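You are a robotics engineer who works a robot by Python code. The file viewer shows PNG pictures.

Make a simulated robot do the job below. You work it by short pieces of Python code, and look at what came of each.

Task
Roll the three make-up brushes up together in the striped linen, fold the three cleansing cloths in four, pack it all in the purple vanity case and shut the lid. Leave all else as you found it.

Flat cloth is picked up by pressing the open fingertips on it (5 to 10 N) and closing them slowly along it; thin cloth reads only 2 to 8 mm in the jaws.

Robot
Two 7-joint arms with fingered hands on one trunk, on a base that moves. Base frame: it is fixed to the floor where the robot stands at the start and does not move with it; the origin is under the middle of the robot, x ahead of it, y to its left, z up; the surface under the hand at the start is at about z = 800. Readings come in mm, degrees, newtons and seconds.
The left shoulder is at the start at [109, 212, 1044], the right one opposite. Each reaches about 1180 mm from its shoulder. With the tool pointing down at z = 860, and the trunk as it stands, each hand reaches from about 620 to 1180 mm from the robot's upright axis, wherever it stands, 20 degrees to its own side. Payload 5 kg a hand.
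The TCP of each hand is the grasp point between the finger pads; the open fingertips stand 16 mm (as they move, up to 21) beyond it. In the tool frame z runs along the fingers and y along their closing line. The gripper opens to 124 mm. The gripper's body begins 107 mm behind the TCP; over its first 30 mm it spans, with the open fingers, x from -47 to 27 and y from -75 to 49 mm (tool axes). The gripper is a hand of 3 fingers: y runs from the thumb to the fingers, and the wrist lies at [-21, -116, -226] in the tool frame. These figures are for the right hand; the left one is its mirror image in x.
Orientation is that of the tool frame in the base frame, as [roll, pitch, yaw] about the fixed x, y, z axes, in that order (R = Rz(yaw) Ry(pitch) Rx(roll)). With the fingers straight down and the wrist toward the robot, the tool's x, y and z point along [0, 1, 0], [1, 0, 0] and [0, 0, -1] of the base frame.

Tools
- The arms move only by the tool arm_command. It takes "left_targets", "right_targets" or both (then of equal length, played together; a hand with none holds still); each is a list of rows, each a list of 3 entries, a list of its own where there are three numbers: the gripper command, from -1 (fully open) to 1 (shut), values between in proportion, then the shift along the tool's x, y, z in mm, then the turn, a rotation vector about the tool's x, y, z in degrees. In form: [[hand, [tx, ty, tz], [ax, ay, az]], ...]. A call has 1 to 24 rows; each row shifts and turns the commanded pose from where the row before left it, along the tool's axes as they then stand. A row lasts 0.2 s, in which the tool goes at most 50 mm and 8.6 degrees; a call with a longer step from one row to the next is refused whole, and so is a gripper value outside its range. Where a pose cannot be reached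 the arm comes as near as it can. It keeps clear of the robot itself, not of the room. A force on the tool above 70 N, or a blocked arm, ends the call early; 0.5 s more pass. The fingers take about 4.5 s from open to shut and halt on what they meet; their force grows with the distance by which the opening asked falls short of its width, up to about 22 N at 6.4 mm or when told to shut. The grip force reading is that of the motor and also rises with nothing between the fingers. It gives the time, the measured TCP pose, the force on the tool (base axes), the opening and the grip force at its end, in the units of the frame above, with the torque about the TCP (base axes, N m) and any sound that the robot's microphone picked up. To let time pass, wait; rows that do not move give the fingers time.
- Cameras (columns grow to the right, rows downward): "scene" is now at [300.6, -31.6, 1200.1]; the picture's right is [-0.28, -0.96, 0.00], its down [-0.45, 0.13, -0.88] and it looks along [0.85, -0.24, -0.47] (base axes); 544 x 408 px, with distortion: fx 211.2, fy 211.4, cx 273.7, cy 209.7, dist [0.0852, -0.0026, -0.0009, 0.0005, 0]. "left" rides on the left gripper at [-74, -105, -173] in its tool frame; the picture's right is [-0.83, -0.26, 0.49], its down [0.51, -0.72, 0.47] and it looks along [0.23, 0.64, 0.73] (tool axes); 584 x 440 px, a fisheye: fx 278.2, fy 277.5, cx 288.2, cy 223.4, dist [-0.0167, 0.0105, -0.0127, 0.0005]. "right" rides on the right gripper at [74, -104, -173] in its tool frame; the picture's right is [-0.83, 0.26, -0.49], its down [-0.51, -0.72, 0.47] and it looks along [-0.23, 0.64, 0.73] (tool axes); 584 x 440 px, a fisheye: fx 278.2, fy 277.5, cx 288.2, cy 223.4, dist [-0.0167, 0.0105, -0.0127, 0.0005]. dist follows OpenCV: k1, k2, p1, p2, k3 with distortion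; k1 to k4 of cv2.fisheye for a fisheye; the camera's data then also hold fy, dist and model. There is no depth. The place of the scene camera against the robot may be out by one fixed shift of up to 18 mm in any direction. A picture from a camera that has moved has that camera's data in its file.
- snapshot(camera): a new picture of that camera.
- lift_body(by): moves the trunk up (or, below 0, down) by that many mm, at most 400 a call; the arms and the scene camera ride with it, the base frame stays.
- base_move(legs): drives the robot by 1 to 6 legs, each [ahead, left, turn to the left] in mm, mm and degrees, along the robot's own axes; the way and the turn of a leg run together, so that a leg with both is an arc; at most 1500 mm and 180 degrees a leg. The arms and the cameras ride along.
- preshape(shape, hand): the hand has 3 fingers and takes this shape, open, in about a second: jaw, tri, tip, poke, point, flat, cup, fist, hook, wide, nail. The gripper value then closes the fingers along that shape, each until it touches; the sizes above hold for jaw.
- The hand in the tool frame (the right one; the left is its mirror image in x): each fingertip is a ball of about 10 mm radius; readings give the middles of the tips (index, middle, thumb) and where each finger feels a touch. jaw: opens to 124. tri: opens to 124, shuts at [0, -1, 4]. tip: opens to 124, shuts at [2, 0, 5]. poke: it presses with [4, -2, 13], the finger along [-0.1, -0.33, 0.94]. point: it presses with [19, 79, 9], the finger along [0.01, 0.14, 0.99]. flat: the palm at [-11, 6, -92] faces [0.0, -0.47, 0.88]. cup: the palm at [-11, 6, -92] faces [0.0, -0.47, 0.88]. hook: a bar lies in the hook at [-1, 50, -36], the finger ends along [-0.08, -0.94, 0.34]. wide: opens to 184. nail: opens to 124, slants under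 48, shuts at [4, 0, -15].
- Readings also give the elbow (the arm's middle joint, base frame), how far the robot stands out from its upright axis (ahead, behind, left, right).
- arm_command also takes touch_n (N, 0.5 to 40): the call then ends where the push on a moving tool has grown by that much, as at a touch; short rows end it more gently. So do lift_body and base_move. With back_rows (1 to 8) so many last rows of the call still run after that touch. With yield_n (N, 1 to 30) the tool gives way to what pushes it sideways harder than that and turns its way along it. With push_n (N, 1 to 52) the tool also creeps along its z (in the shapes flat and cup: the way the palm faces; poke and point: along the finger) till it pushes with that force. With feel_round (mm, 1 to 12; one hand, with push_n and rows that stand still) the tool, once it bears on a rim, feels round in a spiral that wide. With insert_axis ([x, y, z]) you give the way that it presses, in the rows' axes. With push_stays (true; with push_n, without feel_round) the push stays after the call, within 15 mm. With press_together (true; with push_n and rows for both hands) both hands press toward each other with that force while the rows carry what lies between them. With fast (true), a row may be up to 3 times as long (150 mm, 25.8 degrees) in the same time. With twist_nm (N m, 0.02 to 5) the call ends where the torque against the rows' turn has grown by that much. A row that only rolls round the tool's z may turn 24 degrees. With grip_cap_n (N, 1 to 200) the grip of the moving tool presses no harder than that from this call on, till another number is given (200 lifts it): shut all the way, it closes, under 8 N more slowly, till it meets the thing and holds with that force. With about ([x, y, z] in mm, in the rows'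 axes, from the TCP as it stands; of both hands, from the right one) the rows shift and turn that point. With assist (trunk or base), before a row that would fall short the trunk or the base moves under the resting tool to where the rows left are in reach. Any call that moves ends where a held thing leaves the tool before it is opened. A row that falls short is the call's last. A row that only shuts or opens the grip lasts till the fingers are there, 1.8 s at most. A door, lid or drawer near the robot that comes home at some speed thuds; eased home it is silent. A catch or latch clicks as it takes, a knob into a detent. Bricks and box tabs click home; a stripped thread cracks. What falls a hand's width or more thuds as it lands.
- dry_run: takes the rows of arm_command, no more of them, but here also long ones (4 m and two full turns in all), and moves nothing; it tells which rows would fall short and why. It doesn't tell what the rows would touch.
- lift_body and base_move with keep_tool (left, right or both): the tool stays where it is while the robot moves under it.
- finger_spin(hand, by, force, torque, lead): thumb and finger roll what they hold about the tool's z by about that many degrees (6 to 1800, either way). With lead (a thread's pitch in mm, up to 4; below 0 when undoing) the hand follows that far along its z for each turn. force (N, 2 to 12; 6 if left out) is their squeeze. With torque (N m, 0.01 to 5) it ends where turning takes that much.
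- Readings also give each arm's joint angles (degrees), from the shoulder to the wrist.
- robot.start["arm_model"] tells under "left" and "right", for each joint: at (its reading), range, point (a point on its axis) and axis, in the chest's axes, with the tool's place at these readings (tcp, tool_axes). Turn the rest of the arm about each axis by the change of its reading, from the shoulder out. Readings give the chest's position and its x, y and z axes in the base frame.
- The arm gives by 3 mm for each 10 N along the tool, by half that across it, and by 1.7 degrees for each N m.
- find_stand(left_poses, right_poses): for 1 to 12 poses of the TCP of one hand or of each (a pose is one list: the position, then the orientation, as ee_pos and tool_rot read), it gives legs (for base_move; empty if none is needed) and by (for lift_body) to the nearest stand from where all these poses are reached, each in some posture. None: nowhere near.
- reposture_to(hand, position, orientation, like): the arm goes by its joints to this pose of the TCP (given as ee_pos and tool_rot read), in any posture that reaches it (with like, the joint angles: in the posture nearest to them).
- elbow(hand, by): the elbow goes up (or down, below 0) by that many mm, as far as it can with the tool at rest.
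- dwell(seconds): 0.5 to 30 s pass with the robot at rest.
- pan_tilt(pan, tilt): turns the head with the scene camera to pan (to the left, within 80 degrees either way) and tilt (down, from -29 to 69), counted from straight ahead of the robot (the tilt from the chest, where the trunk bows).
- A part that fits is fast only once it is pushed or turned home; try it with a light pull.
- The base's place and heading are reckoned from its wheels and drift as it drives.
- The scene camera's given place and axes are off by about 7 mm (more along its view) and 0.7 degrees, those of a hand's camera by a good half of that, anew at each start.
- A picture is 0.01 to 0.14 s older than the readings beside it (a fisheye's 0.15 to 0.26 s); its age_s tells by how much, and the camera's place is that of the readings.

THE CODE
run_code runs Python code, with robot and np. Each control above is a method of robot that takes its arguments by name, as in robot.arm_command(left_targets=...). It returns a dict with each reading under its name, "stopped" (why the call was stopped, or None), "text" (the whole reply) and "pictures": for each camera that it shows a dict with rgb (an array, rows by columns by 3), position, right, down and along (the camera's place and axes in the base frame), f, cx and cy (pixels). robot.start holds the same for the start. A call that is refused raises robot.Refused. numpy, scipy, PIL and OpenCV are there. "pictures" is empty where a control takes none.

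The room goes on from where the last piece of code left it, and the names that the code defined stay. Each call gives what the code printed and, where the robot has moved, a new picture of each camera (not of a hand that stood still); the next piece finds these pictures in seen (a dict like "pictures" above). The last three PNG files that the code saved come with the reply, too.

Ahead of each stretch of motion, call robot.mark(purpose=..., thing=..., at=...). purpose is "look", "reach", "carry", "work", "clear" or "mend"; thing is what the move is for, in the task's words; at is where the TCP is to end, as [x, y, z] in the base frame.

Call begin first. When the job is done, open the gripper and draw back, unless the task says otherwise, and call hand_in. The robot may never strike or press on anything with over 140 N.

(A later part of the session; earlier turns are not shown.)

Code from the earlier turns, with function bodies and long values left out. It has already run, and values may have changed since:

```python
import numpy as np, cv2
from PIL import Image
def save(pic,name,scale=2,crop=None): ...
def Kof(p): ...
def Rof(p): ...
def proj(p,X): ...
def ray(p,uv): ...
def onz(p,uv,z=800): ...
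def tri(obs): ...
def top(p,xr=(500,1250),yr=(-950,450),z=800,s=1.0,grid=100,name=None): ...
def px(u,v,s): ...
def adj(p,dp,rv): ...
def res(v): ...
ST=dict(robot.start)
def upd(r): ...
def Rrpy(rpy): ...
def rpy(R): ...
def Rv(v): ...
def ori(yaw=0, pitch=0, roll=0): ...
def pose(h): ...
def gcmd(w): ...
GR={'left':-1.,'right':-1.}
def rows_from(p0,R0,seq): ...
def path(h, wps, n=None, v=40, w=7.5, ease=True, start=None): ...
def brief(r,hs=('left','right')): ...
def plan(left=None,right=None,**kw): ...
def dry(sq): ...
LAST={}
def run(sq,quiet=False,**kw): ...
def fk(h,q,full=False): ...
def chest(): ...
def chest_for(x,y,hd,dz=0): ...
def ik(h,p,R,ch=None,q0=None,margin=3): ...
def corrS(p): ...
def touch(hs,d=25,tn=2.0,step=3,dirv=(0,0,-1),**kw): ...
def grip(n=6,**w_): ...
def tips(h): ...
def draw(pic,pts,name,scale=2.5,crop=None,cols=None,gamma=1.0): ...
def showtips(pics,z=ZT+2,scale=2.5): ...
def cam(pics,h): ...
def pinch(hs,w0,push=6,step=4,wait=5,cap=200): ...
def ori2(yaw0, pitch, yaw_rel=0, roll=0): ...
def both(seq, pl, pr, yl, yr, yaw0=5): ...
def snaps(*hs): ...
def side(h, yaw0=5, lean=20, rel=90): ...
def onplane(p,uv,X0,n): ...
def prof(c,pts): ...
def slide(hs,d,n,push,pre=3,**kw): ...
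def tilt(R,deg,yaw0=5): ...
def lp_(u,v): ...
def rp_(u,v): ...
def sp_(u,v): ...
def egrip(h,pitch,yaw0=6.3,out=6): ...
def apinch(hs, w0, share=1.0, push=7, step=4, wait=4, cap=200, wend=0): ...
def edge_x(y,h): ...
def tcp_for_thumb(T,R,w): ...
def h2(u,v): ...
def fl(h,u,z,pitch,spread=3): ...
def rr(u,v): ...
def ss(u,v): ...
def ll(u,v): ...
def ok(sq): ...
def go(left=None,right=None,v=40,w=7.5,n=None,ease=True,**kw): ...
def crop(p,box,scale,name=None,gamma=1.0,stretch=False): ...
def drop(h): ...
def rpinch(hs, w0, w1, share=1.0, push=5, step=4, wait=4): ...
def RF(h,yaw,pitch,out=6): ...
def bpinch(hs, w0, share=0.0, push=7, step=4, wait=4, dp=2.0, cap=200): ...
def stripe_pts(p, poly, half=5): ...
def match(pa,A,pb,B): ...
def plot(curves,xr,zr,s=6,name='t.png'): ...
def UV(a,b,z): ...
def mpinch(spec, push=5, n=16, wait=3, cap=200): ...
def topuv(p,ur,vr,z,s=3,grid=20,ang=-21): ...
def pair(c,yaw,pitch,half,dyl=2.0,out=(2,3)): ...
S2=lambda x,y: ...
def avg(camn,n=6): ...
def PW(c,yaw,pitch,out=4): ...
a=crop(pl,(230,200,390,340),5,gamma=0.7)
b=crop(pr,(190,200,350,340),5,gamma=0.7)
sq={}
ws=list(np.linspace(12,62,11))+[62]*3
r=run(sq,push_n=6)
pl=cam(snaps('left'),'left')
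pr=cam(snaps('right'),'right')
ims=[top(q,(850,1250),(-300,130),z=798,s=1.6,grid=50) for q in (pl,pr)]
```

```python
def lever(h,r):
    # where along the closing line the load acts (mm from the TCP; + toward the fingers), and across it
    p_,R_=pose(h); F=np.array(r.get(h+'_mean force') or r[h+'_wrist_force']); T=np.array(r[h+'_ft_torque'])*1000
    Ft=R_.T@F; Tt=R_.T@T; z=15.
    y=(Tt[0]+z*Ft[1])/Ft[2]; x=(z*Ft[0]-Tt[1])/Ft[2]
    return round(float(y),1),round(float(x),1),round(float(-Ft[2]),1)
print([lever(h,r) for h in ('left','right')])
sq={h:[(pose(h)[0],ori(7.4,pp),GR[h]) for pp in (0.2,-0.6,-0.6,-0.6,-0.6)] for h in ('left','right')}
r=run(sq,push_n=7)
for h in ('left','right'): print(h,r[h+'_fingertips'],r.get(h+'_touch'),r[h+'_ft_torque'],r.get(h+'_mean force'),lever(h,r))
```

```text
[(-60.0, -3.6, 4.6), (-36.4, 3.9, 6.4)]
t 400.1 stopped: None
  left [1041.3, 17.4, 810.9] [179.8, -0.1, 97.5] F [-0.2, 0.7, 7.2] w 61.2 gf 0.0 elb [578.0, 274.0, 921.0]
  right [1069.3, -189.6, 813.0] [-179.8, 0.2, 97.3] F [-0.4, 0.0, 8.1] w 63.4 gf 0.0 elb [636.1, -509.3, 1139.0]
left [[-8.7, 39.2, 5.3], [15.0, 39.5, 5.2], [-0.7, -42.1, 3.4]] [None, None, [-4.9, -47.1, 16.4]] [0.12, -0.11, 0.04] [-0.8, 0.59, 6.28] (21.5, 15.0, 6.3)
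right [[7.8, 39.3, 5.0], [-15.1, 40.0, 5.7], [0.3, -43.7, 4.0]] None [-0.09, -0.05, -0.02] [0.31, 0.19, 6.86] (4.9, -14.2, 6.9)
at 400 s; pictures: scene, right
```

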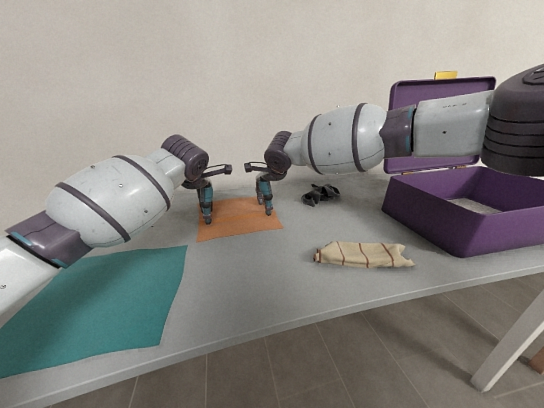

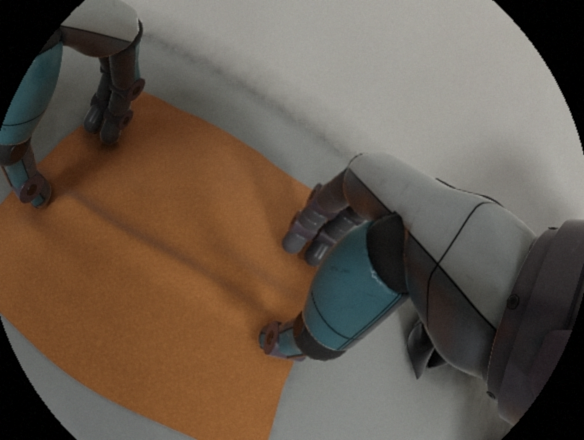

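```python
def fpinch(hs,w0,yaw,p0,stages=(46,32,18,0),push=7,step=4,gain=0.6,R0=None,share=0):
    # close while pressing; between stretches the pitch is trimmed so that thumb and fingers both bear load
    pit=dict(p0); w=w0
    for w1 in stages:
        ws=list(np.arange(w-step,w1,-step))+[w1]+([0] if w1==0 else [])
        sq={}
        for h in hs:
            p_,R_=pose(h); R=(ori(yaw,pit[h]) if R0 is None else R0[h]@Rv([-pit[h],0,0]))
            sq[h]=[(p_+R_[:,1]*share*(w-max(x,4))/2,R,gcmd(x)) for x in ws]
        r=run(sq,quiet=True,push_n=push,grip_cap_n=200); w=w1
        out=[]
        for h in hs:
            y,x,F=lever(h,r); t=np.array(r[h+'_fingertips']); half=(t[:2,1].mean()-t[2,1]+5)/2; mid=(t[:2,1].mean()+t[2,1]-5)/2
            u=float(np.clip((y-mid)/half,-1,1)); out.append((h,round(pit[h],1),'u',round(u,2),'F',F,'w',r[h+'_gripper_width'],'z',r[h+'_ee_pos'][2]))
            pit[h]+=gain*u*(45/max(half,20))
        print(w1,out,r['stopped'])
        if r['stopped']: break
    brief(r,hs)
    for h in hs: print(r[h+'_fingertips'],r.get(h+'_touch'))
    return r
robot.mark(purpose='work',thing='orange cleansing cloth',at=[1042,17,812])
r=fpinch(['left','right'],62,7.4,{'left':-0.3,'right':-0.5})
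pl=cam(snaps('left'),'left'); pr=cam(snaps('right'),'right')
ims=[top(q,(850,1250),(-300,130),z=798,s=1.6,grid=50) for q in (pl,pr)]
Image.fromarray(np.hstack(ims)).save('t.png')
```

```text
46 [('left', -0.3, 'u', 0.56, 'F', 5.9, 'w', 30.9, 'z', 810.6), ('right', -0.5, 'u', 0.96, 'F', 5.8, 'w', 30.2, 'z', 811.7)] None
32 [('left', np.float64(0.3), 'u', 0.5, 'F', 6.2, 'w', 20.4, 'z', 810.4), ('right', np.float64(0.6), 'u', -0.24, 'F', 6.4, 'w', 23.4, 'z', 811.7)] None
18 [('left', np.float64(1.0), 'u', 0.61, 'F', 6.4, 'w', 14.6, 'z', 809.4), ('right', np.float64(0.2), 'u', 0.88, 'F', 7.0, 'w', 16.2, 'z', 811.1)] None
0 [('left', np.float64(1.8), 'u', 0.01, 'F', 6.7, 'w', 6.9, 'z', 810.0), ('right', np.float64(1.4), 'u', 1.0, 'F', 6.3, 'w', 8.8, 'z', 810.9)] None
t 407.3 stopped: None
  left [1040.6, 16.3, 810.0] [178.3, 0.3, 97.5] F [-0.9, -0.2, 6.6] w 6.9 gf 22.0 elb [575.0, 277.9, 916.1]
  right [1069.2, -189.9, 810.9] [178.7, 0.0, 97.4] F [-1.3, 0.2, 7.4] w 8.8 gf 21.8 elb [633.9, -513.9, 1138.9]
[[-8.3, 13.3, 4.5], [15.1, 9.7, 2.3], [-1.4, -7.0, 2.0]] [None, None, [-4.8, -10.3, 15.2]]
[[8.6, 11.1, 4.0], [-15.5, 9.4, 1.5], [1.3, -6.0, 1.5]] None
at 408 s; pictures: scene, right, left, t.png
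```

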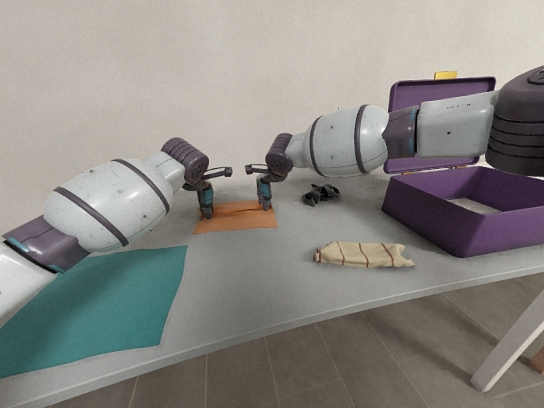

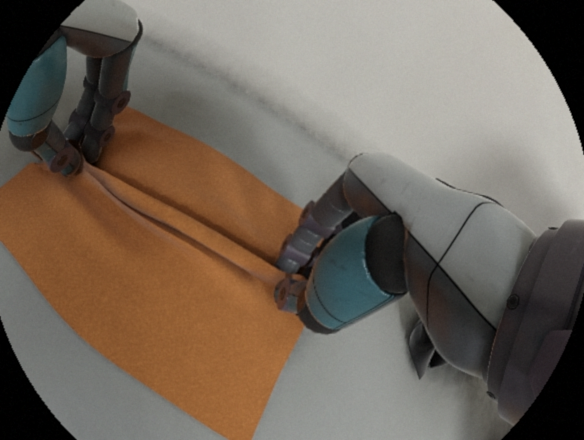

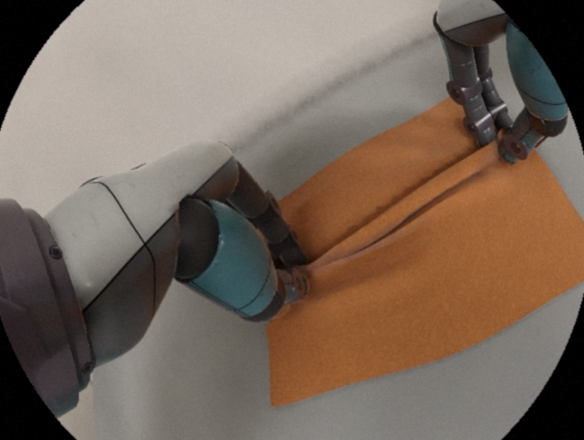

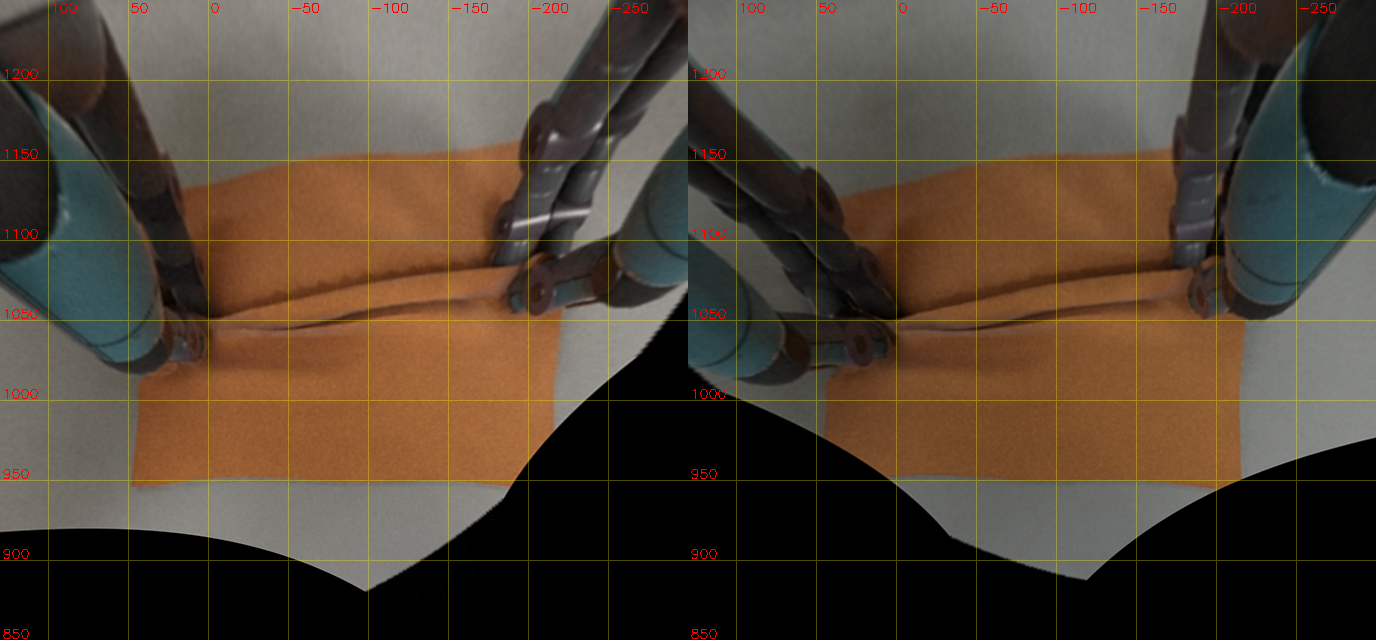

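```python
robot.mark(purpose='mend',thing='orange cleansing cloth',at=[1053,-192,812])
p_,R_=pose('right'); ws=[14,20,26,32,38,42,42]; s=[]
for i,x in enumerate(ws):
    s.append((p_-R_[:,1]*(x-9)/2,ori(7.4,[0,-1.5,-2.5,-2.5,-2.5,-2.5,-2.5][i]),gcmd(x)))
r=run({'right':s},push_n=5)
print(lever('right',r),tips('right'))
s=[(pose('right')[0],ori(7.4,pp),GR['right']) for pp in (-1,0.2,0.2,0.2)]
r=run({'right':s},push_n=9)
print(lever('right',r),tips('right'))
pl=cam(snaps('left'),'left'); pr=cam(snaps('right'),'right')
ims=[top(q,(850,1250),(-300,130),z=798,s=1.6,grid=50) for q in (pl,pr)]
Image.fromarray(np.hstack(ims)).save('t.png')
```

```text
t 409.4 stopped: None
  right [1052.4, -191.8, 813.5] [-178.5, 0.0, 97.6] F [-2.9, -0.3, 12.0] w 45.2 gf 0.0 elb [630.9, -517.9, 1143.9]
(33.3, 3.6, 11.9) [[1085.9 -179.7  807.4]
 [1087.6 -202.5  807.8]
 [1021.8 -196.2  811.8]]
t 410.7 stopped: None
  right [1053.2, -192.2, 811.9] [-179.4, -0.1, 97.5] F [1.6, 0.4, 6.4] w 39.3 gf 3.5 elb [629.9, -521.0, 1143.9]
(15.2, -13.1, 7.5) [[1075.9 -180.   807.3]
 [1084.6 -204.3  807.7]
 [1029.8 -194.4  810.5]]
at 411 s; pictures: scene, right, t.png
```

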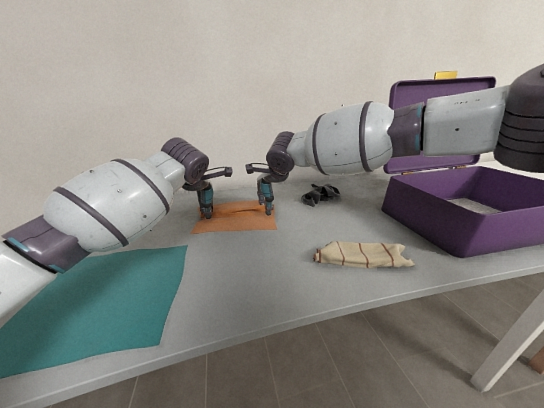

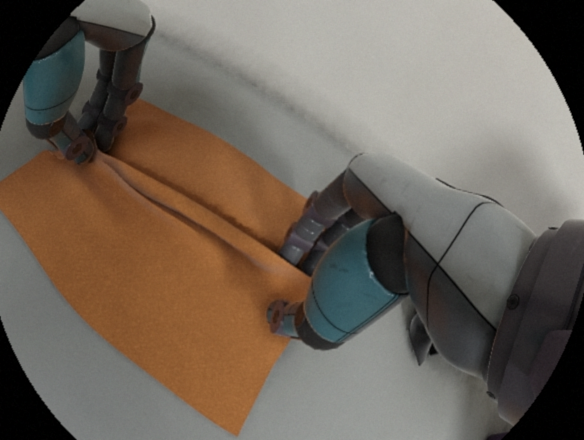

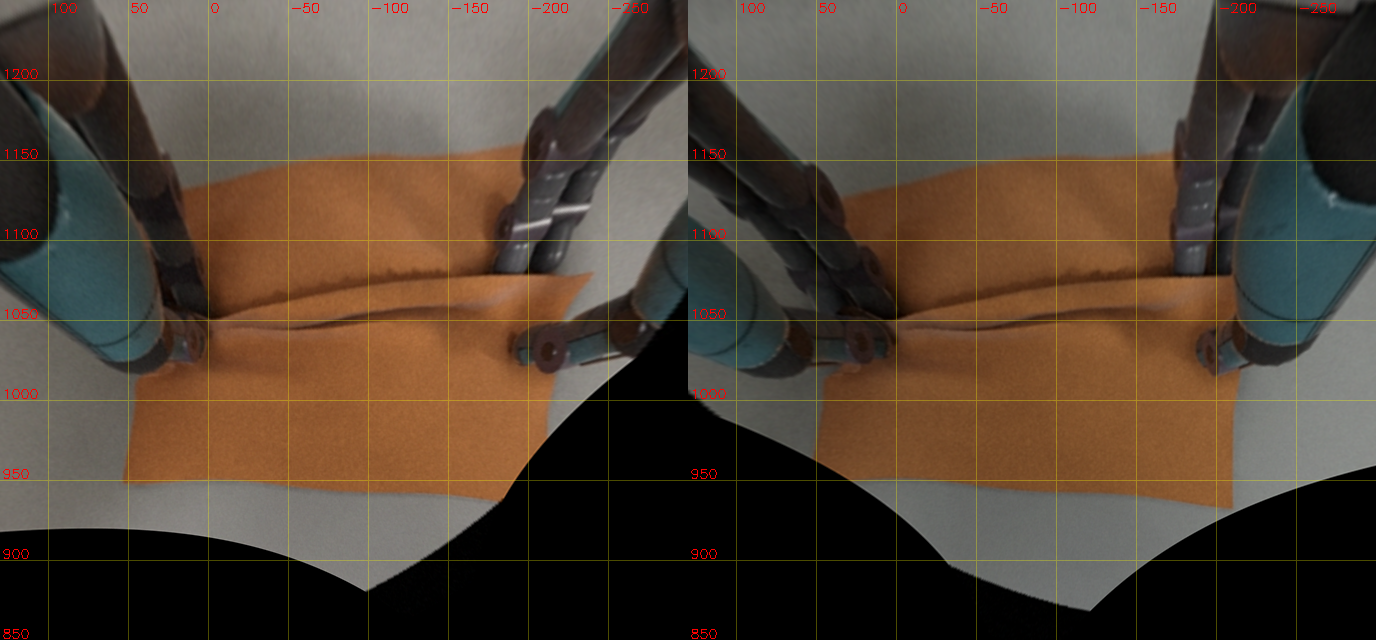

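```python
robot.mark(purpose='work',thing='orange cleansing cloth',at=[1069,-190,812])
p_,R_=pose('right'); ws=[42,42,38,34,30,26,22,18,14,10,6,0,0]; s=[]
for i,x in enumerate(ws):
    s.append((p_+R_[:,1]*min(16,max(0,(i-1))*2.4),ori(7.4,np.interp(i,[0,3,8,11],[0.7,1.0,1.7,2.2])),gcmd(x)))
r=run({'right':s},push_n=9)
print(lever('right',r),r['right_fingertips'])
pl=cam(snaps('left'),'left'); pr=cam(snaps('right'),'right')
ims=[top(q,(850,1250),(-300,130),z=798,s=1.6,grid=50) for q in (pl,pr)]
Image.fromarray(np.hstack(ims)).save('t.png')
```

```text
t 414.2 stopped: None
  right [1068.2, -188.9, 811.1] [177.7, 0.0, 97.4] F [-1.0, 1.0, 10.7] w 6.8 gf 22.0 elb [632.8, -515.1, 1140.8]
(12.5, 10.2, 10.7) [[8.0, 10.9, 3.3], [-14.8, 8.4, 1.8], [1.1, -7.1, 1.0]]
at 414 s; pictures: scene, right, t.png
```

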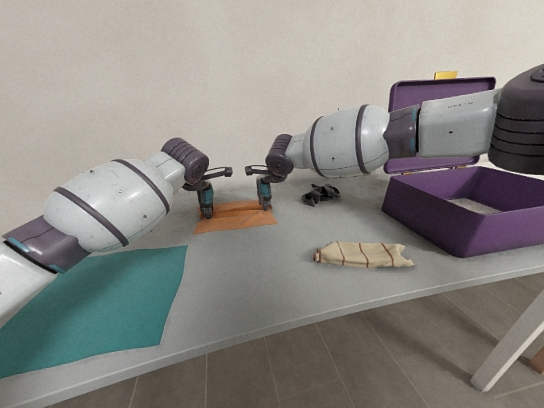

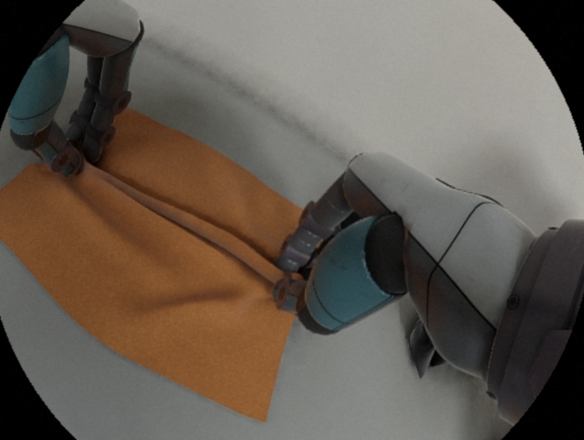

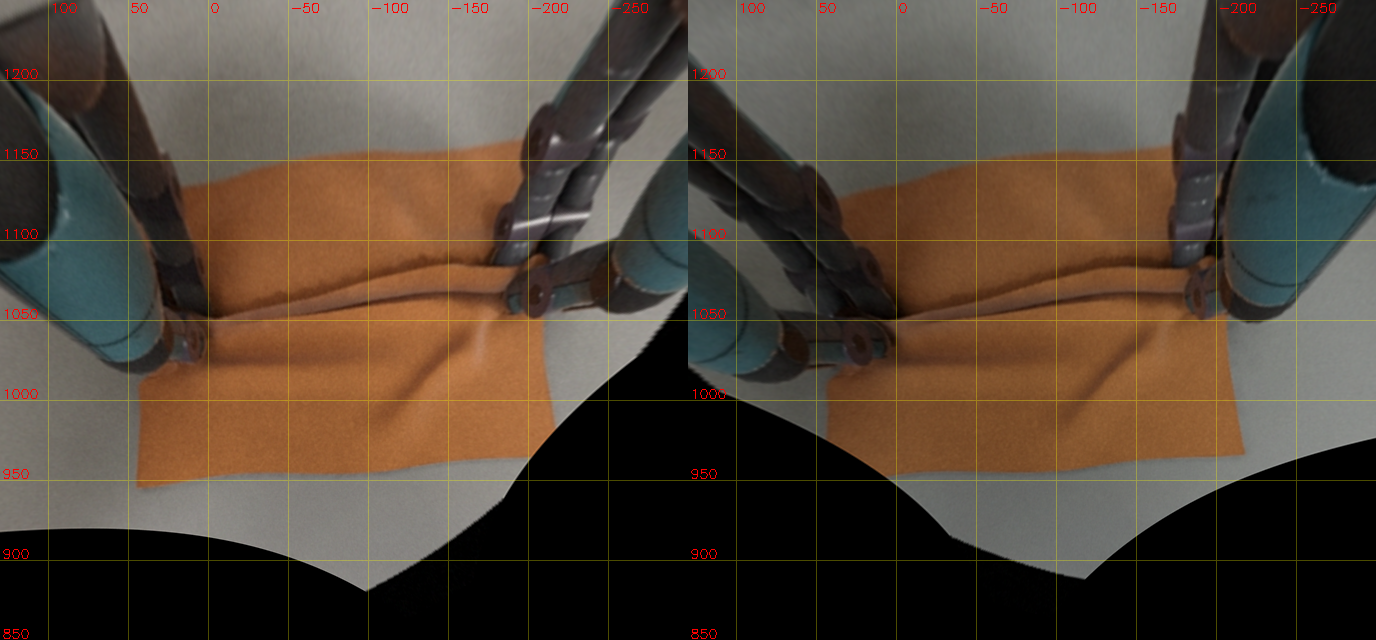

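```python
U=np.array([np.cos(np.radians(7.4)),np.sin(np.radians(7.4)),0]); V=np.array([-U[1],U[0],0])
pL,_=pose('left'); pR,_=pose('right'); Ro=ori(7.4,2)
robot.mark(purpose='work',thing='orange cleansing cloth',at=(pL+[0,0,118]).round().tolist())
r=go(left=[(pL+[0,0,20],Ro),(pL+[0,0,118]+V*2,Ro)],right=[(pR+[0,0,19],Ro),(pR+[0,0,117]-V*2,Ro)],v=18)
ps=avg('scene',3); crop(ps,(160,110,340,260),5,'a.png')
```

```text
t 416.3 stopped: None
  left [1042.2, 18.2, 922.9] [178.2, -0.2, 97.5] F [0.1, -1.5, 0.0] w 6.8 gf 21.6 elb [591.7, 270.8, 977.0]
  right [1070.3, -192.6, 922.2] [178.6, 0.0, 97.3] F [-0.4, 1.3, -0.3] w 3.8 gf 21.3 elb [621.0, -520.9, 1175.1]
at 417 s; pictures: scene, right, left, a.png
```

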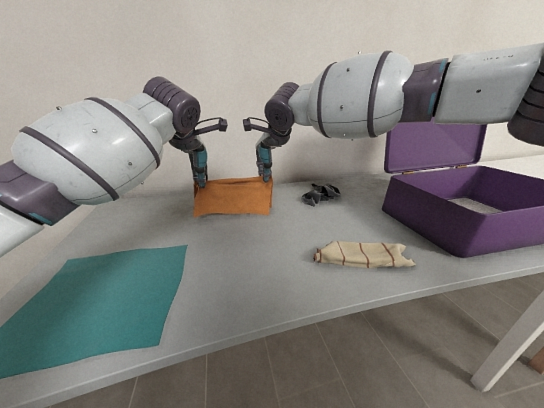

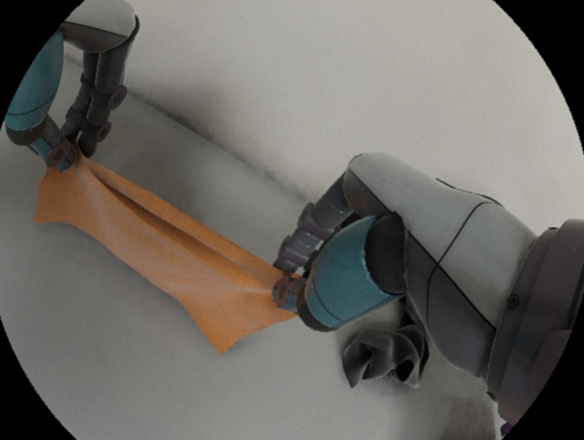

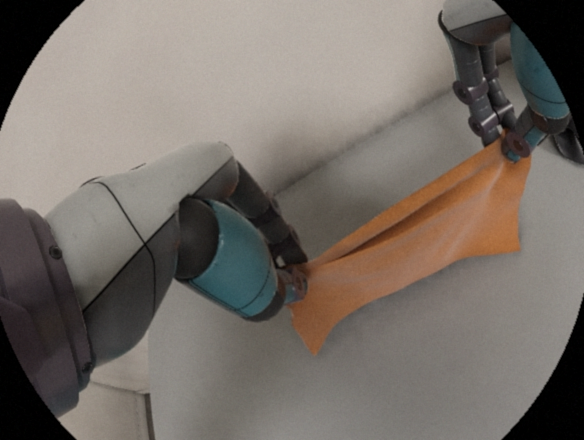

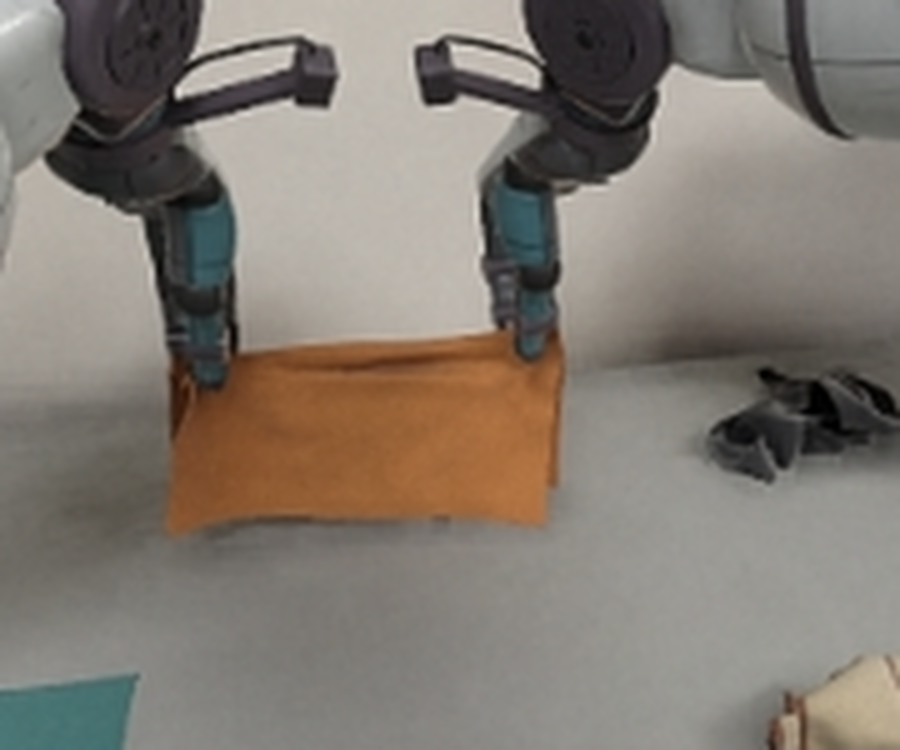

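```python
pl=cam(seen,'left'); pr=cam(seen,'right')
print('near-left',tri([(pl,(313,356)),(pr,(34,220)),(ps,(160+167/5,110+536/5))]))
print('near-right',tri([(pl,(521,252)),(pr,(222,354)),(ps,(160+546/5,110+527/5))]))
print('near-mid',tri([(pl,(410,287)),(pr,(135,270))]))
print(onz(ps,[(160+558/5,110+487/5)],808))
```

```text
near-left (array([998.5,  48.4, 825.3]), [1.1, 1.2, 0.6])
near-right (array([1023. , -199.2,  795.3]), [1.6, 2.2, 1.3])
near-mid (array([1049.6,  -65.5,  780.2]), [1.3, 1.3])
[[1058.7 -214.4  808. ]]
at 417 s; pictures: none, as the robot has not moved
```

```python
pL,_=pose('left'); pR,_=pose('right')
robot.mark(purpose='work',thing='orange cleansing cloth',at=(pL-U*100+[0,0,-35]).round().tolist())
r=go(left=[(pL-U*50+[0,0,-10],ori(7.4,6)),(pL-U*100+[0,0,-35],ori(7.4,14))],right=[(pR-U*50+[0,0,-9],ori(7.4,6)),(pR-U*100+[0,0,-34],ori(7.4,14))],v=16)
ps=avg('scene',3); crop(ps,(150,120,330,270),5,'a.png')
```

```text
t 419.2 stopped: None
  left [942.8, 5.1, 887.5] [166.1, 0.1, 97.3] F [-0.2, -1.5, -0.1] w 6.8 gf 21.1 elb [540.0, 342.9, 913.1]
  right [972.1, -205.2, 887.6] [165.8, 0.3, 97.2] F [0.1, 1.2, 0.1] w 3.8 gf 22.1 elb [570.1, -609.8, 1163.0]
at 420 s; pictures: scene, right, left, a.png
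```

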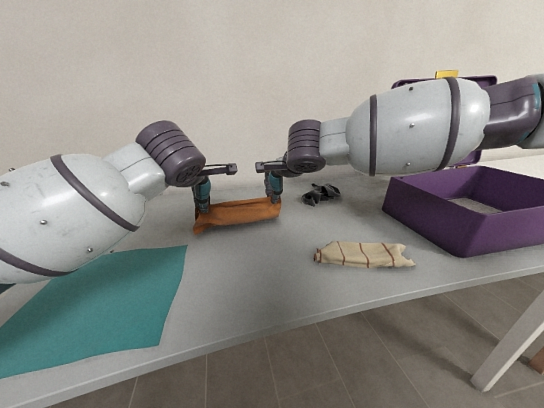

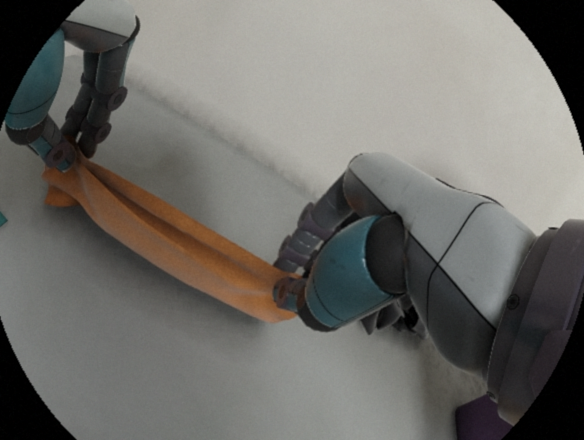

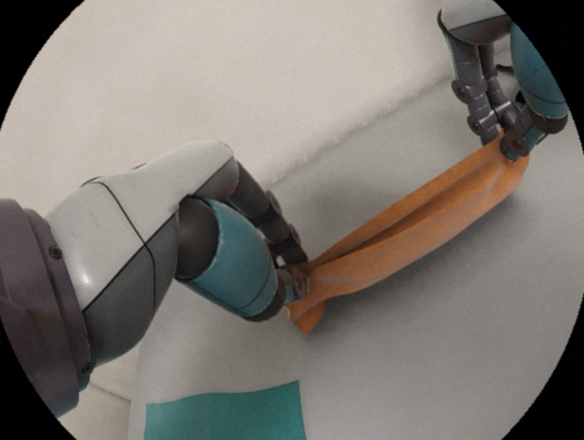

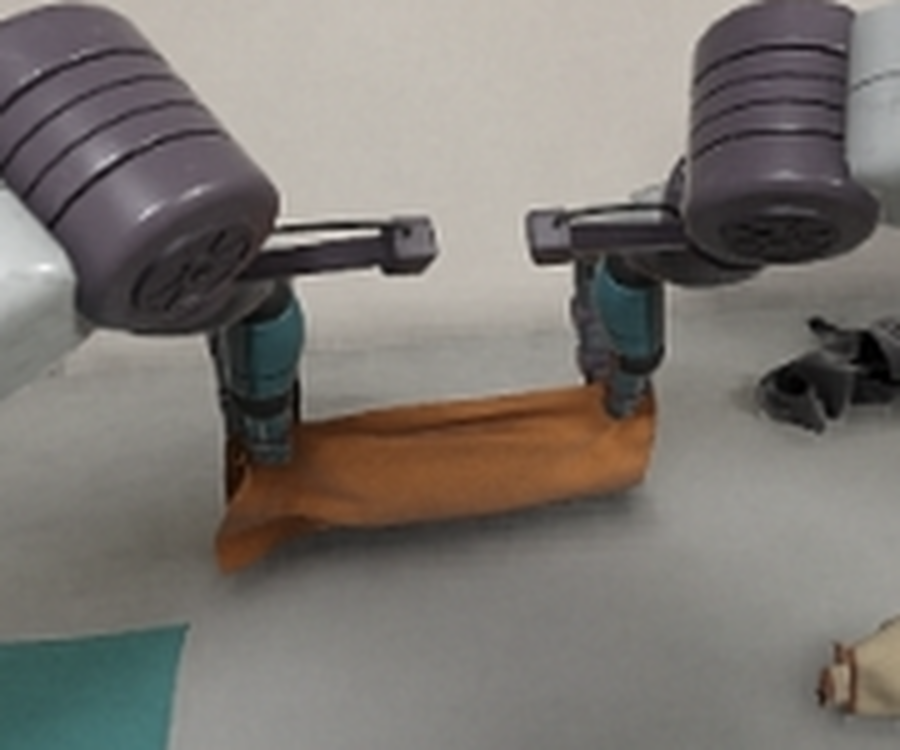

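```python
pL,_=pose('left'); pR,_=pose('right')
d=-U*70-V*18+[0,0,-30]
robot.mark(purpose='work',thing='orange cleansing cloth',at=(pL+d).round().tolist())
r=go(left=[(pL+d,ori(7.4,27))],right=[(pR+d,ori(7.4,27))],v=14)
ps=avg('scene',3); crop(ps,(150,120,330,270),5,'a.png')
```

```text
t 421.6 stopped: None
  left [876.6, -21.6, 858.0] [152.9, 0.1, 97.2] F [-0.1, -1.7, -0.5] w 6.8 gf 21.9 elb [508.0, 363.9, 869.8]
  right [904.1, -231.9, 857.1] [153.3, 0.0, 97.3] F [0.2, 1.7, -0.2] w 3.8 gf 22.1 elb [527.1, -670.9, 1115.2]
at 423 s; pictures: scene, right, left, a.png
```

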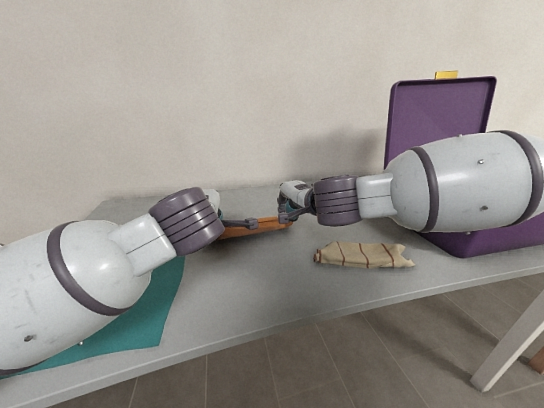

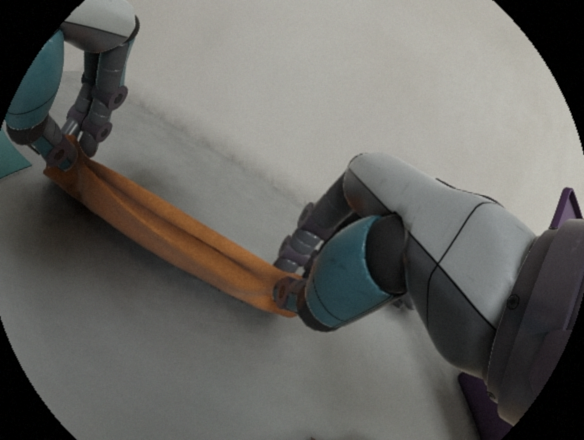

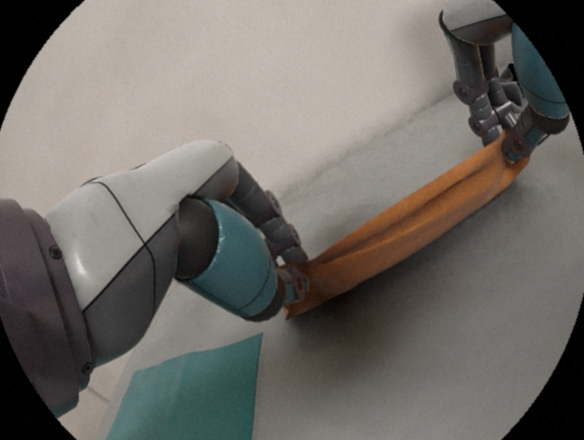

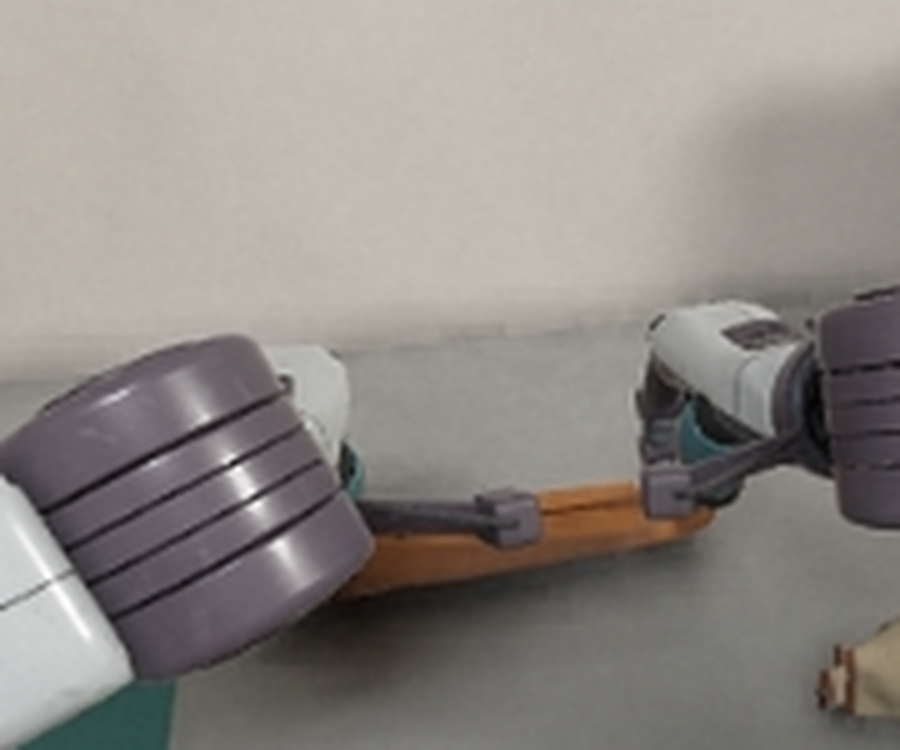

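```python
pL,_=pose('left'); pR,_=pose('right')
d=-U*42+[0,0,-34]
robot.mark(purpose='work',thing='orange cleansing cloth',at=(pL+d).round().tolist())
r=upd(robot.elbow(hand='left',by=110)); print(ST['left_elbow'],ST['left_joint angles'])
r=go(left=[(pL+d,ori(7.4,34))],right=[(pR+d+[0,0,1],ori(7.4,34))],v=12)
ps=avg('scene',3); crop(ps,(150,120,330,270),5,'a.png')
```

```text
[523.1, 390.7, 982.0] [119.6, 34.8, -84.7, 118.1, 20.3, -84.9, 83.5]
t 426.5 stopped: None
  left [834.6, -27.4, 823.5] [146.0, -0.3, 97.5] F [0.1, -1.1, -0.6] w 6.9 gf 21.6 elb [512.1, 395.9, 950.2]
  right [862.8, -237.5, 824.2] [145.9, -0.2, 97.5] F [0.5, 1.5, 0.0] w 3.8 gf 22.1 elb [513.0, -689.2, 1078.8]
at 426 s; pictures: scene, right, left, a.png
```

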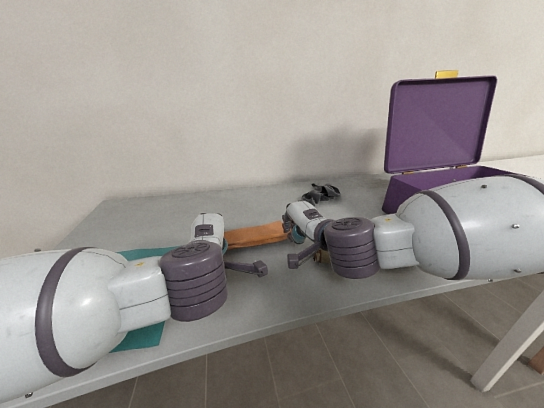

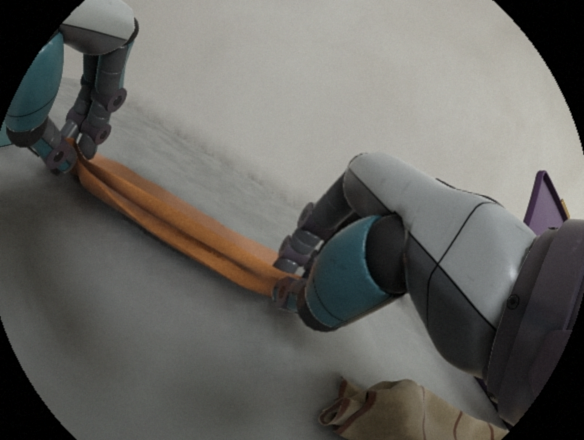

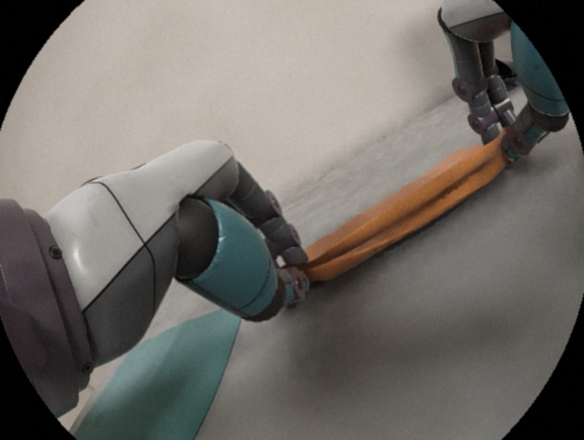

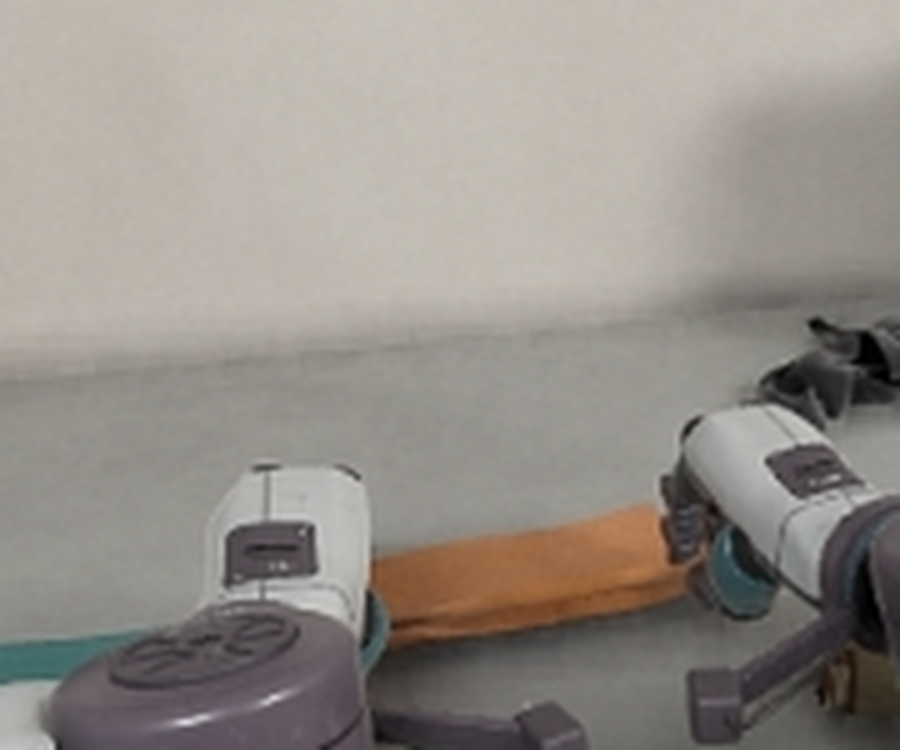

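```python
pL,R_=pose('left'); pR,_=pose('right')
robot.mark(purpose='clear',thing='orange cleansing cloth',at=(pL-U*50+[0,0,90]).round().tolist())
sq={}
for h,p_ in (('left',pL),('right',pR)):
    s=[(p_+R_[:,1]*k,R_,gcmd(x)) for k,x in ((2,16),(5,22),(8,28),(10,34),(10,34))]
    s+=path(h,[(p_+R_[:,1]*10-U*28+[0,0,2],R_,gcmd(40)),(p_-U*45+[0,0,30],ori(7.4,26),gcmd(56)),(p_-U*30+[0,0,95],ori(7.4,4),gcmd(56))],v=22,start=(s[-1][0],R_),n=9)
    sq[h]=s
if ok(sq): r=run(sq)
ps=avg('scene',3); pl=avg('left',3); pr=avg('right',3)
ims=[top(q,(740,1080),(-330,100),z=800,s=1.5,grid=50) for q in (ps,pl,pr)]
Image.fromarray(np.hstack(ims)).save('t.png')
```

```text
t 429.9 stopped: None
  left [805.1, -30.6, 919.5] [176.0, 0.3, 97.4] F [-0.3, 0.0, 0.0] w 54.0 gf 0.1 elb [533.9, 382.2, 1026.0]
  right [832.5, -241.3, 919.3] [175.8, 0.2, 97.6] F [-0.1, 0.1, -0.2] w 53.6 gf 0.1 elb [505.9, -672.9, 1170.9]
at 430 s; pictures: scene, right, left, t.png
```

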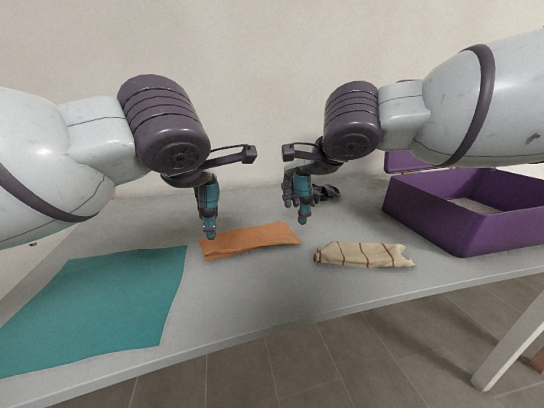

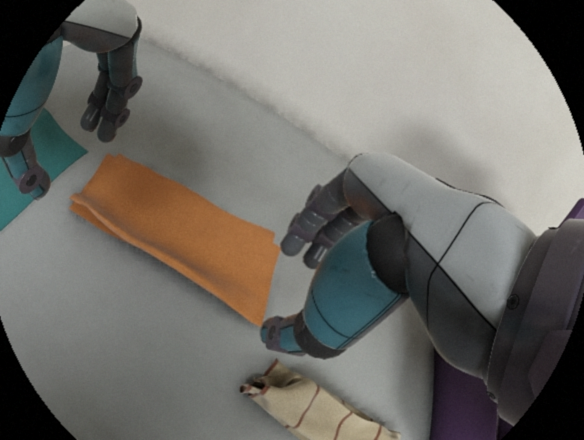

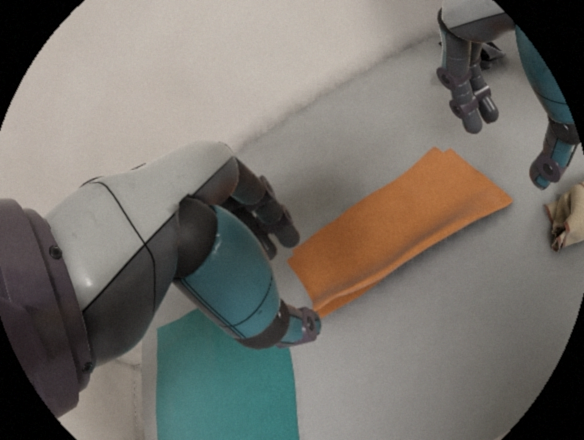

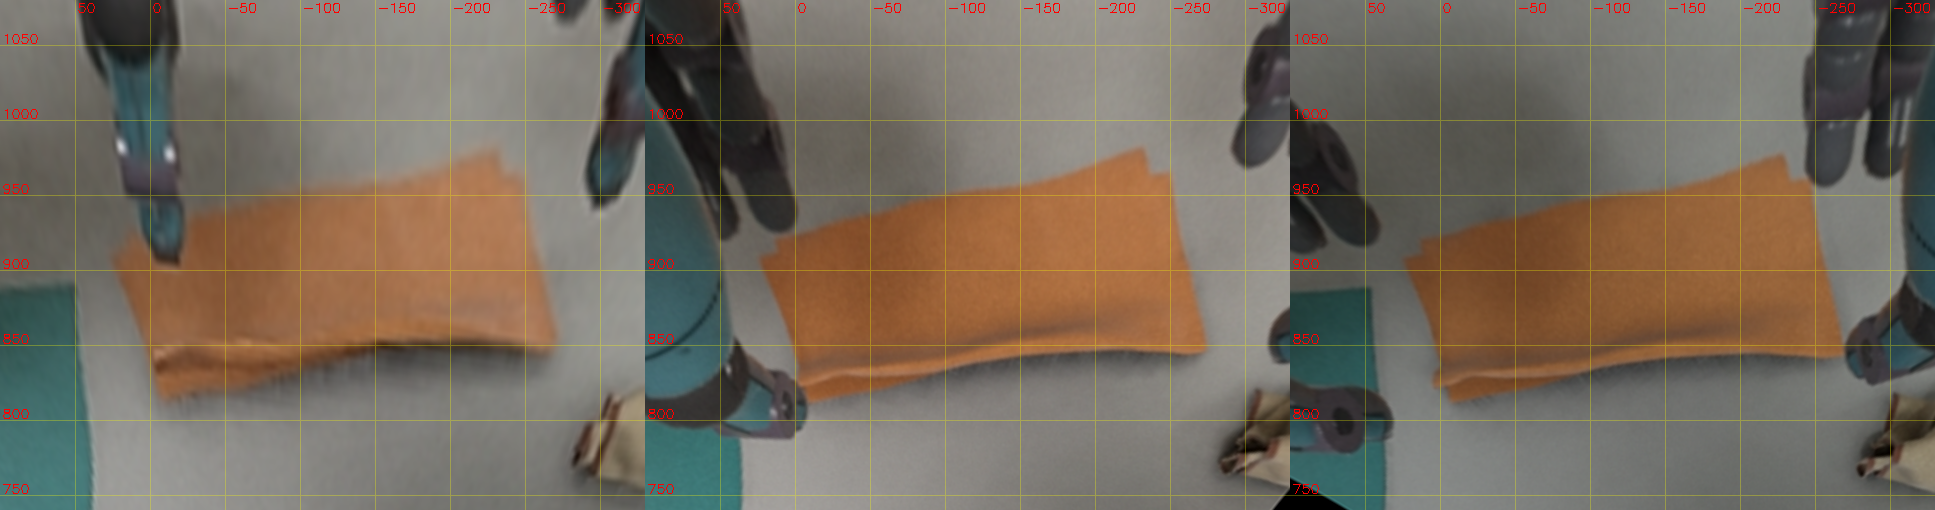

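```python
C2=np.array([888,-128,0.]); Rs=ori(101,-0.2)
sq=plan(left=[([815,120,935],ori(6,2)),([820,230,925],ori(4,0))],right=[([860,-185,915],ori(55,2),gcmd(80)),(C2+[0,0,870],ori(95,0)),(C2+[0,0,838],Rs)])
print(ok(sq),len(sq['left']))
q,e,ea,pts=ik('right',C2+[0,0,813],Rs); print(q.round(),e,ea,pts.round())
```

```text
True 14
[-58. 140.  99.  84. 114. -72. -54.] 0.002544952011093629 0.0024955318457542367 [[ 193. -241. 1041.]
 [ 204. -324. 1041.]
 [ 324. -402. 1030.]
 [ 623. -554. 1007.]
 [ 741. -468. 1015.]
 [ 931. -237. 1039.]
 [ 925. -205.  995.]]
at 430 s; pictures: scene
```

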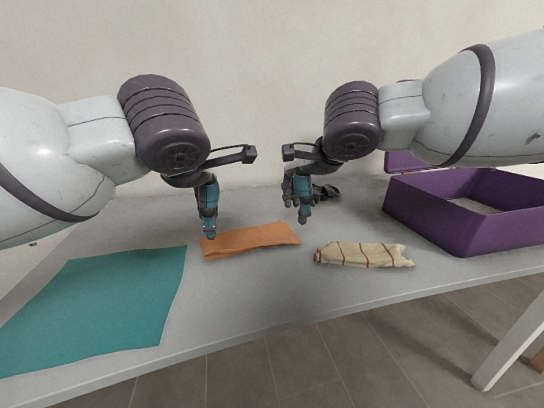

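```python
robot.mark(purpose='reach',thing='orange cleansing cloth',at=[888,-128,816])
r=run(sq)
r0=ST['right_ft_torque']; print(r0)
r=touch('right',d=28,tn=2.0)
r=run({'right':[(*pose('right'),GR['right'])]*4},push_n=9)
print(lever('right',r),tips('right'),r.get('right_touch'))
ps=avg('scene',3); pl=avg('left',3); pr=avg('right',3)
ims=[top(q,(740,1080),(-330,100),z=800,s=1.5,grid=50) for q in (ps,pl,pr)]
Image.fromarray(np.hstack(ims)).save('t.png')
```

```text
t 433.4 stopped: None
  left [819.3, 230.4, 925.3] [180.0, -0.2, 94.1] F [-0.1, -0.3, -0.5] w 54.0 gf 0.0 elb [379.0, 516.9, 1022.0]
  right [888.5, -127.7, 837.6] [180.0, 0.0, -169.3] F [0.0, 0.1, -0.4] w 80.3 gf 0.1 elb [622.0, -554.9, 1080.8]
[0.0, 0.0, 0.02]
t 436.1 stopped: stopped in row 10 (right hand): the force on the tool changed by as much as was asked; the commanded pose now lies on the row's line, as far along as the tool got
  right [888.2, -128.2, 813.6] [180.0, 0.1, -169.3] F [0.2, 0.1, 0.4] w 80.9 gf 0.0 elb [623.0, -556.1, 1066.1]
t 437.4 stopped: None
  right [888.3, -127.9, 812.8] [-179.9, 0.3, -169.4] F [0.1, -1.1, 8.9] w 80.5 gf 0.0 elb [623.0, -556.1, 1066.1]
(3.3, -8.9, 7.4) [[ 870.4  -80.8  807.3]
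 [ 895.2  -77.   808. ]
 [ 897.1 -177.5  808.7]] None
at 437 s; pictures: scene, right, left, t.png
```

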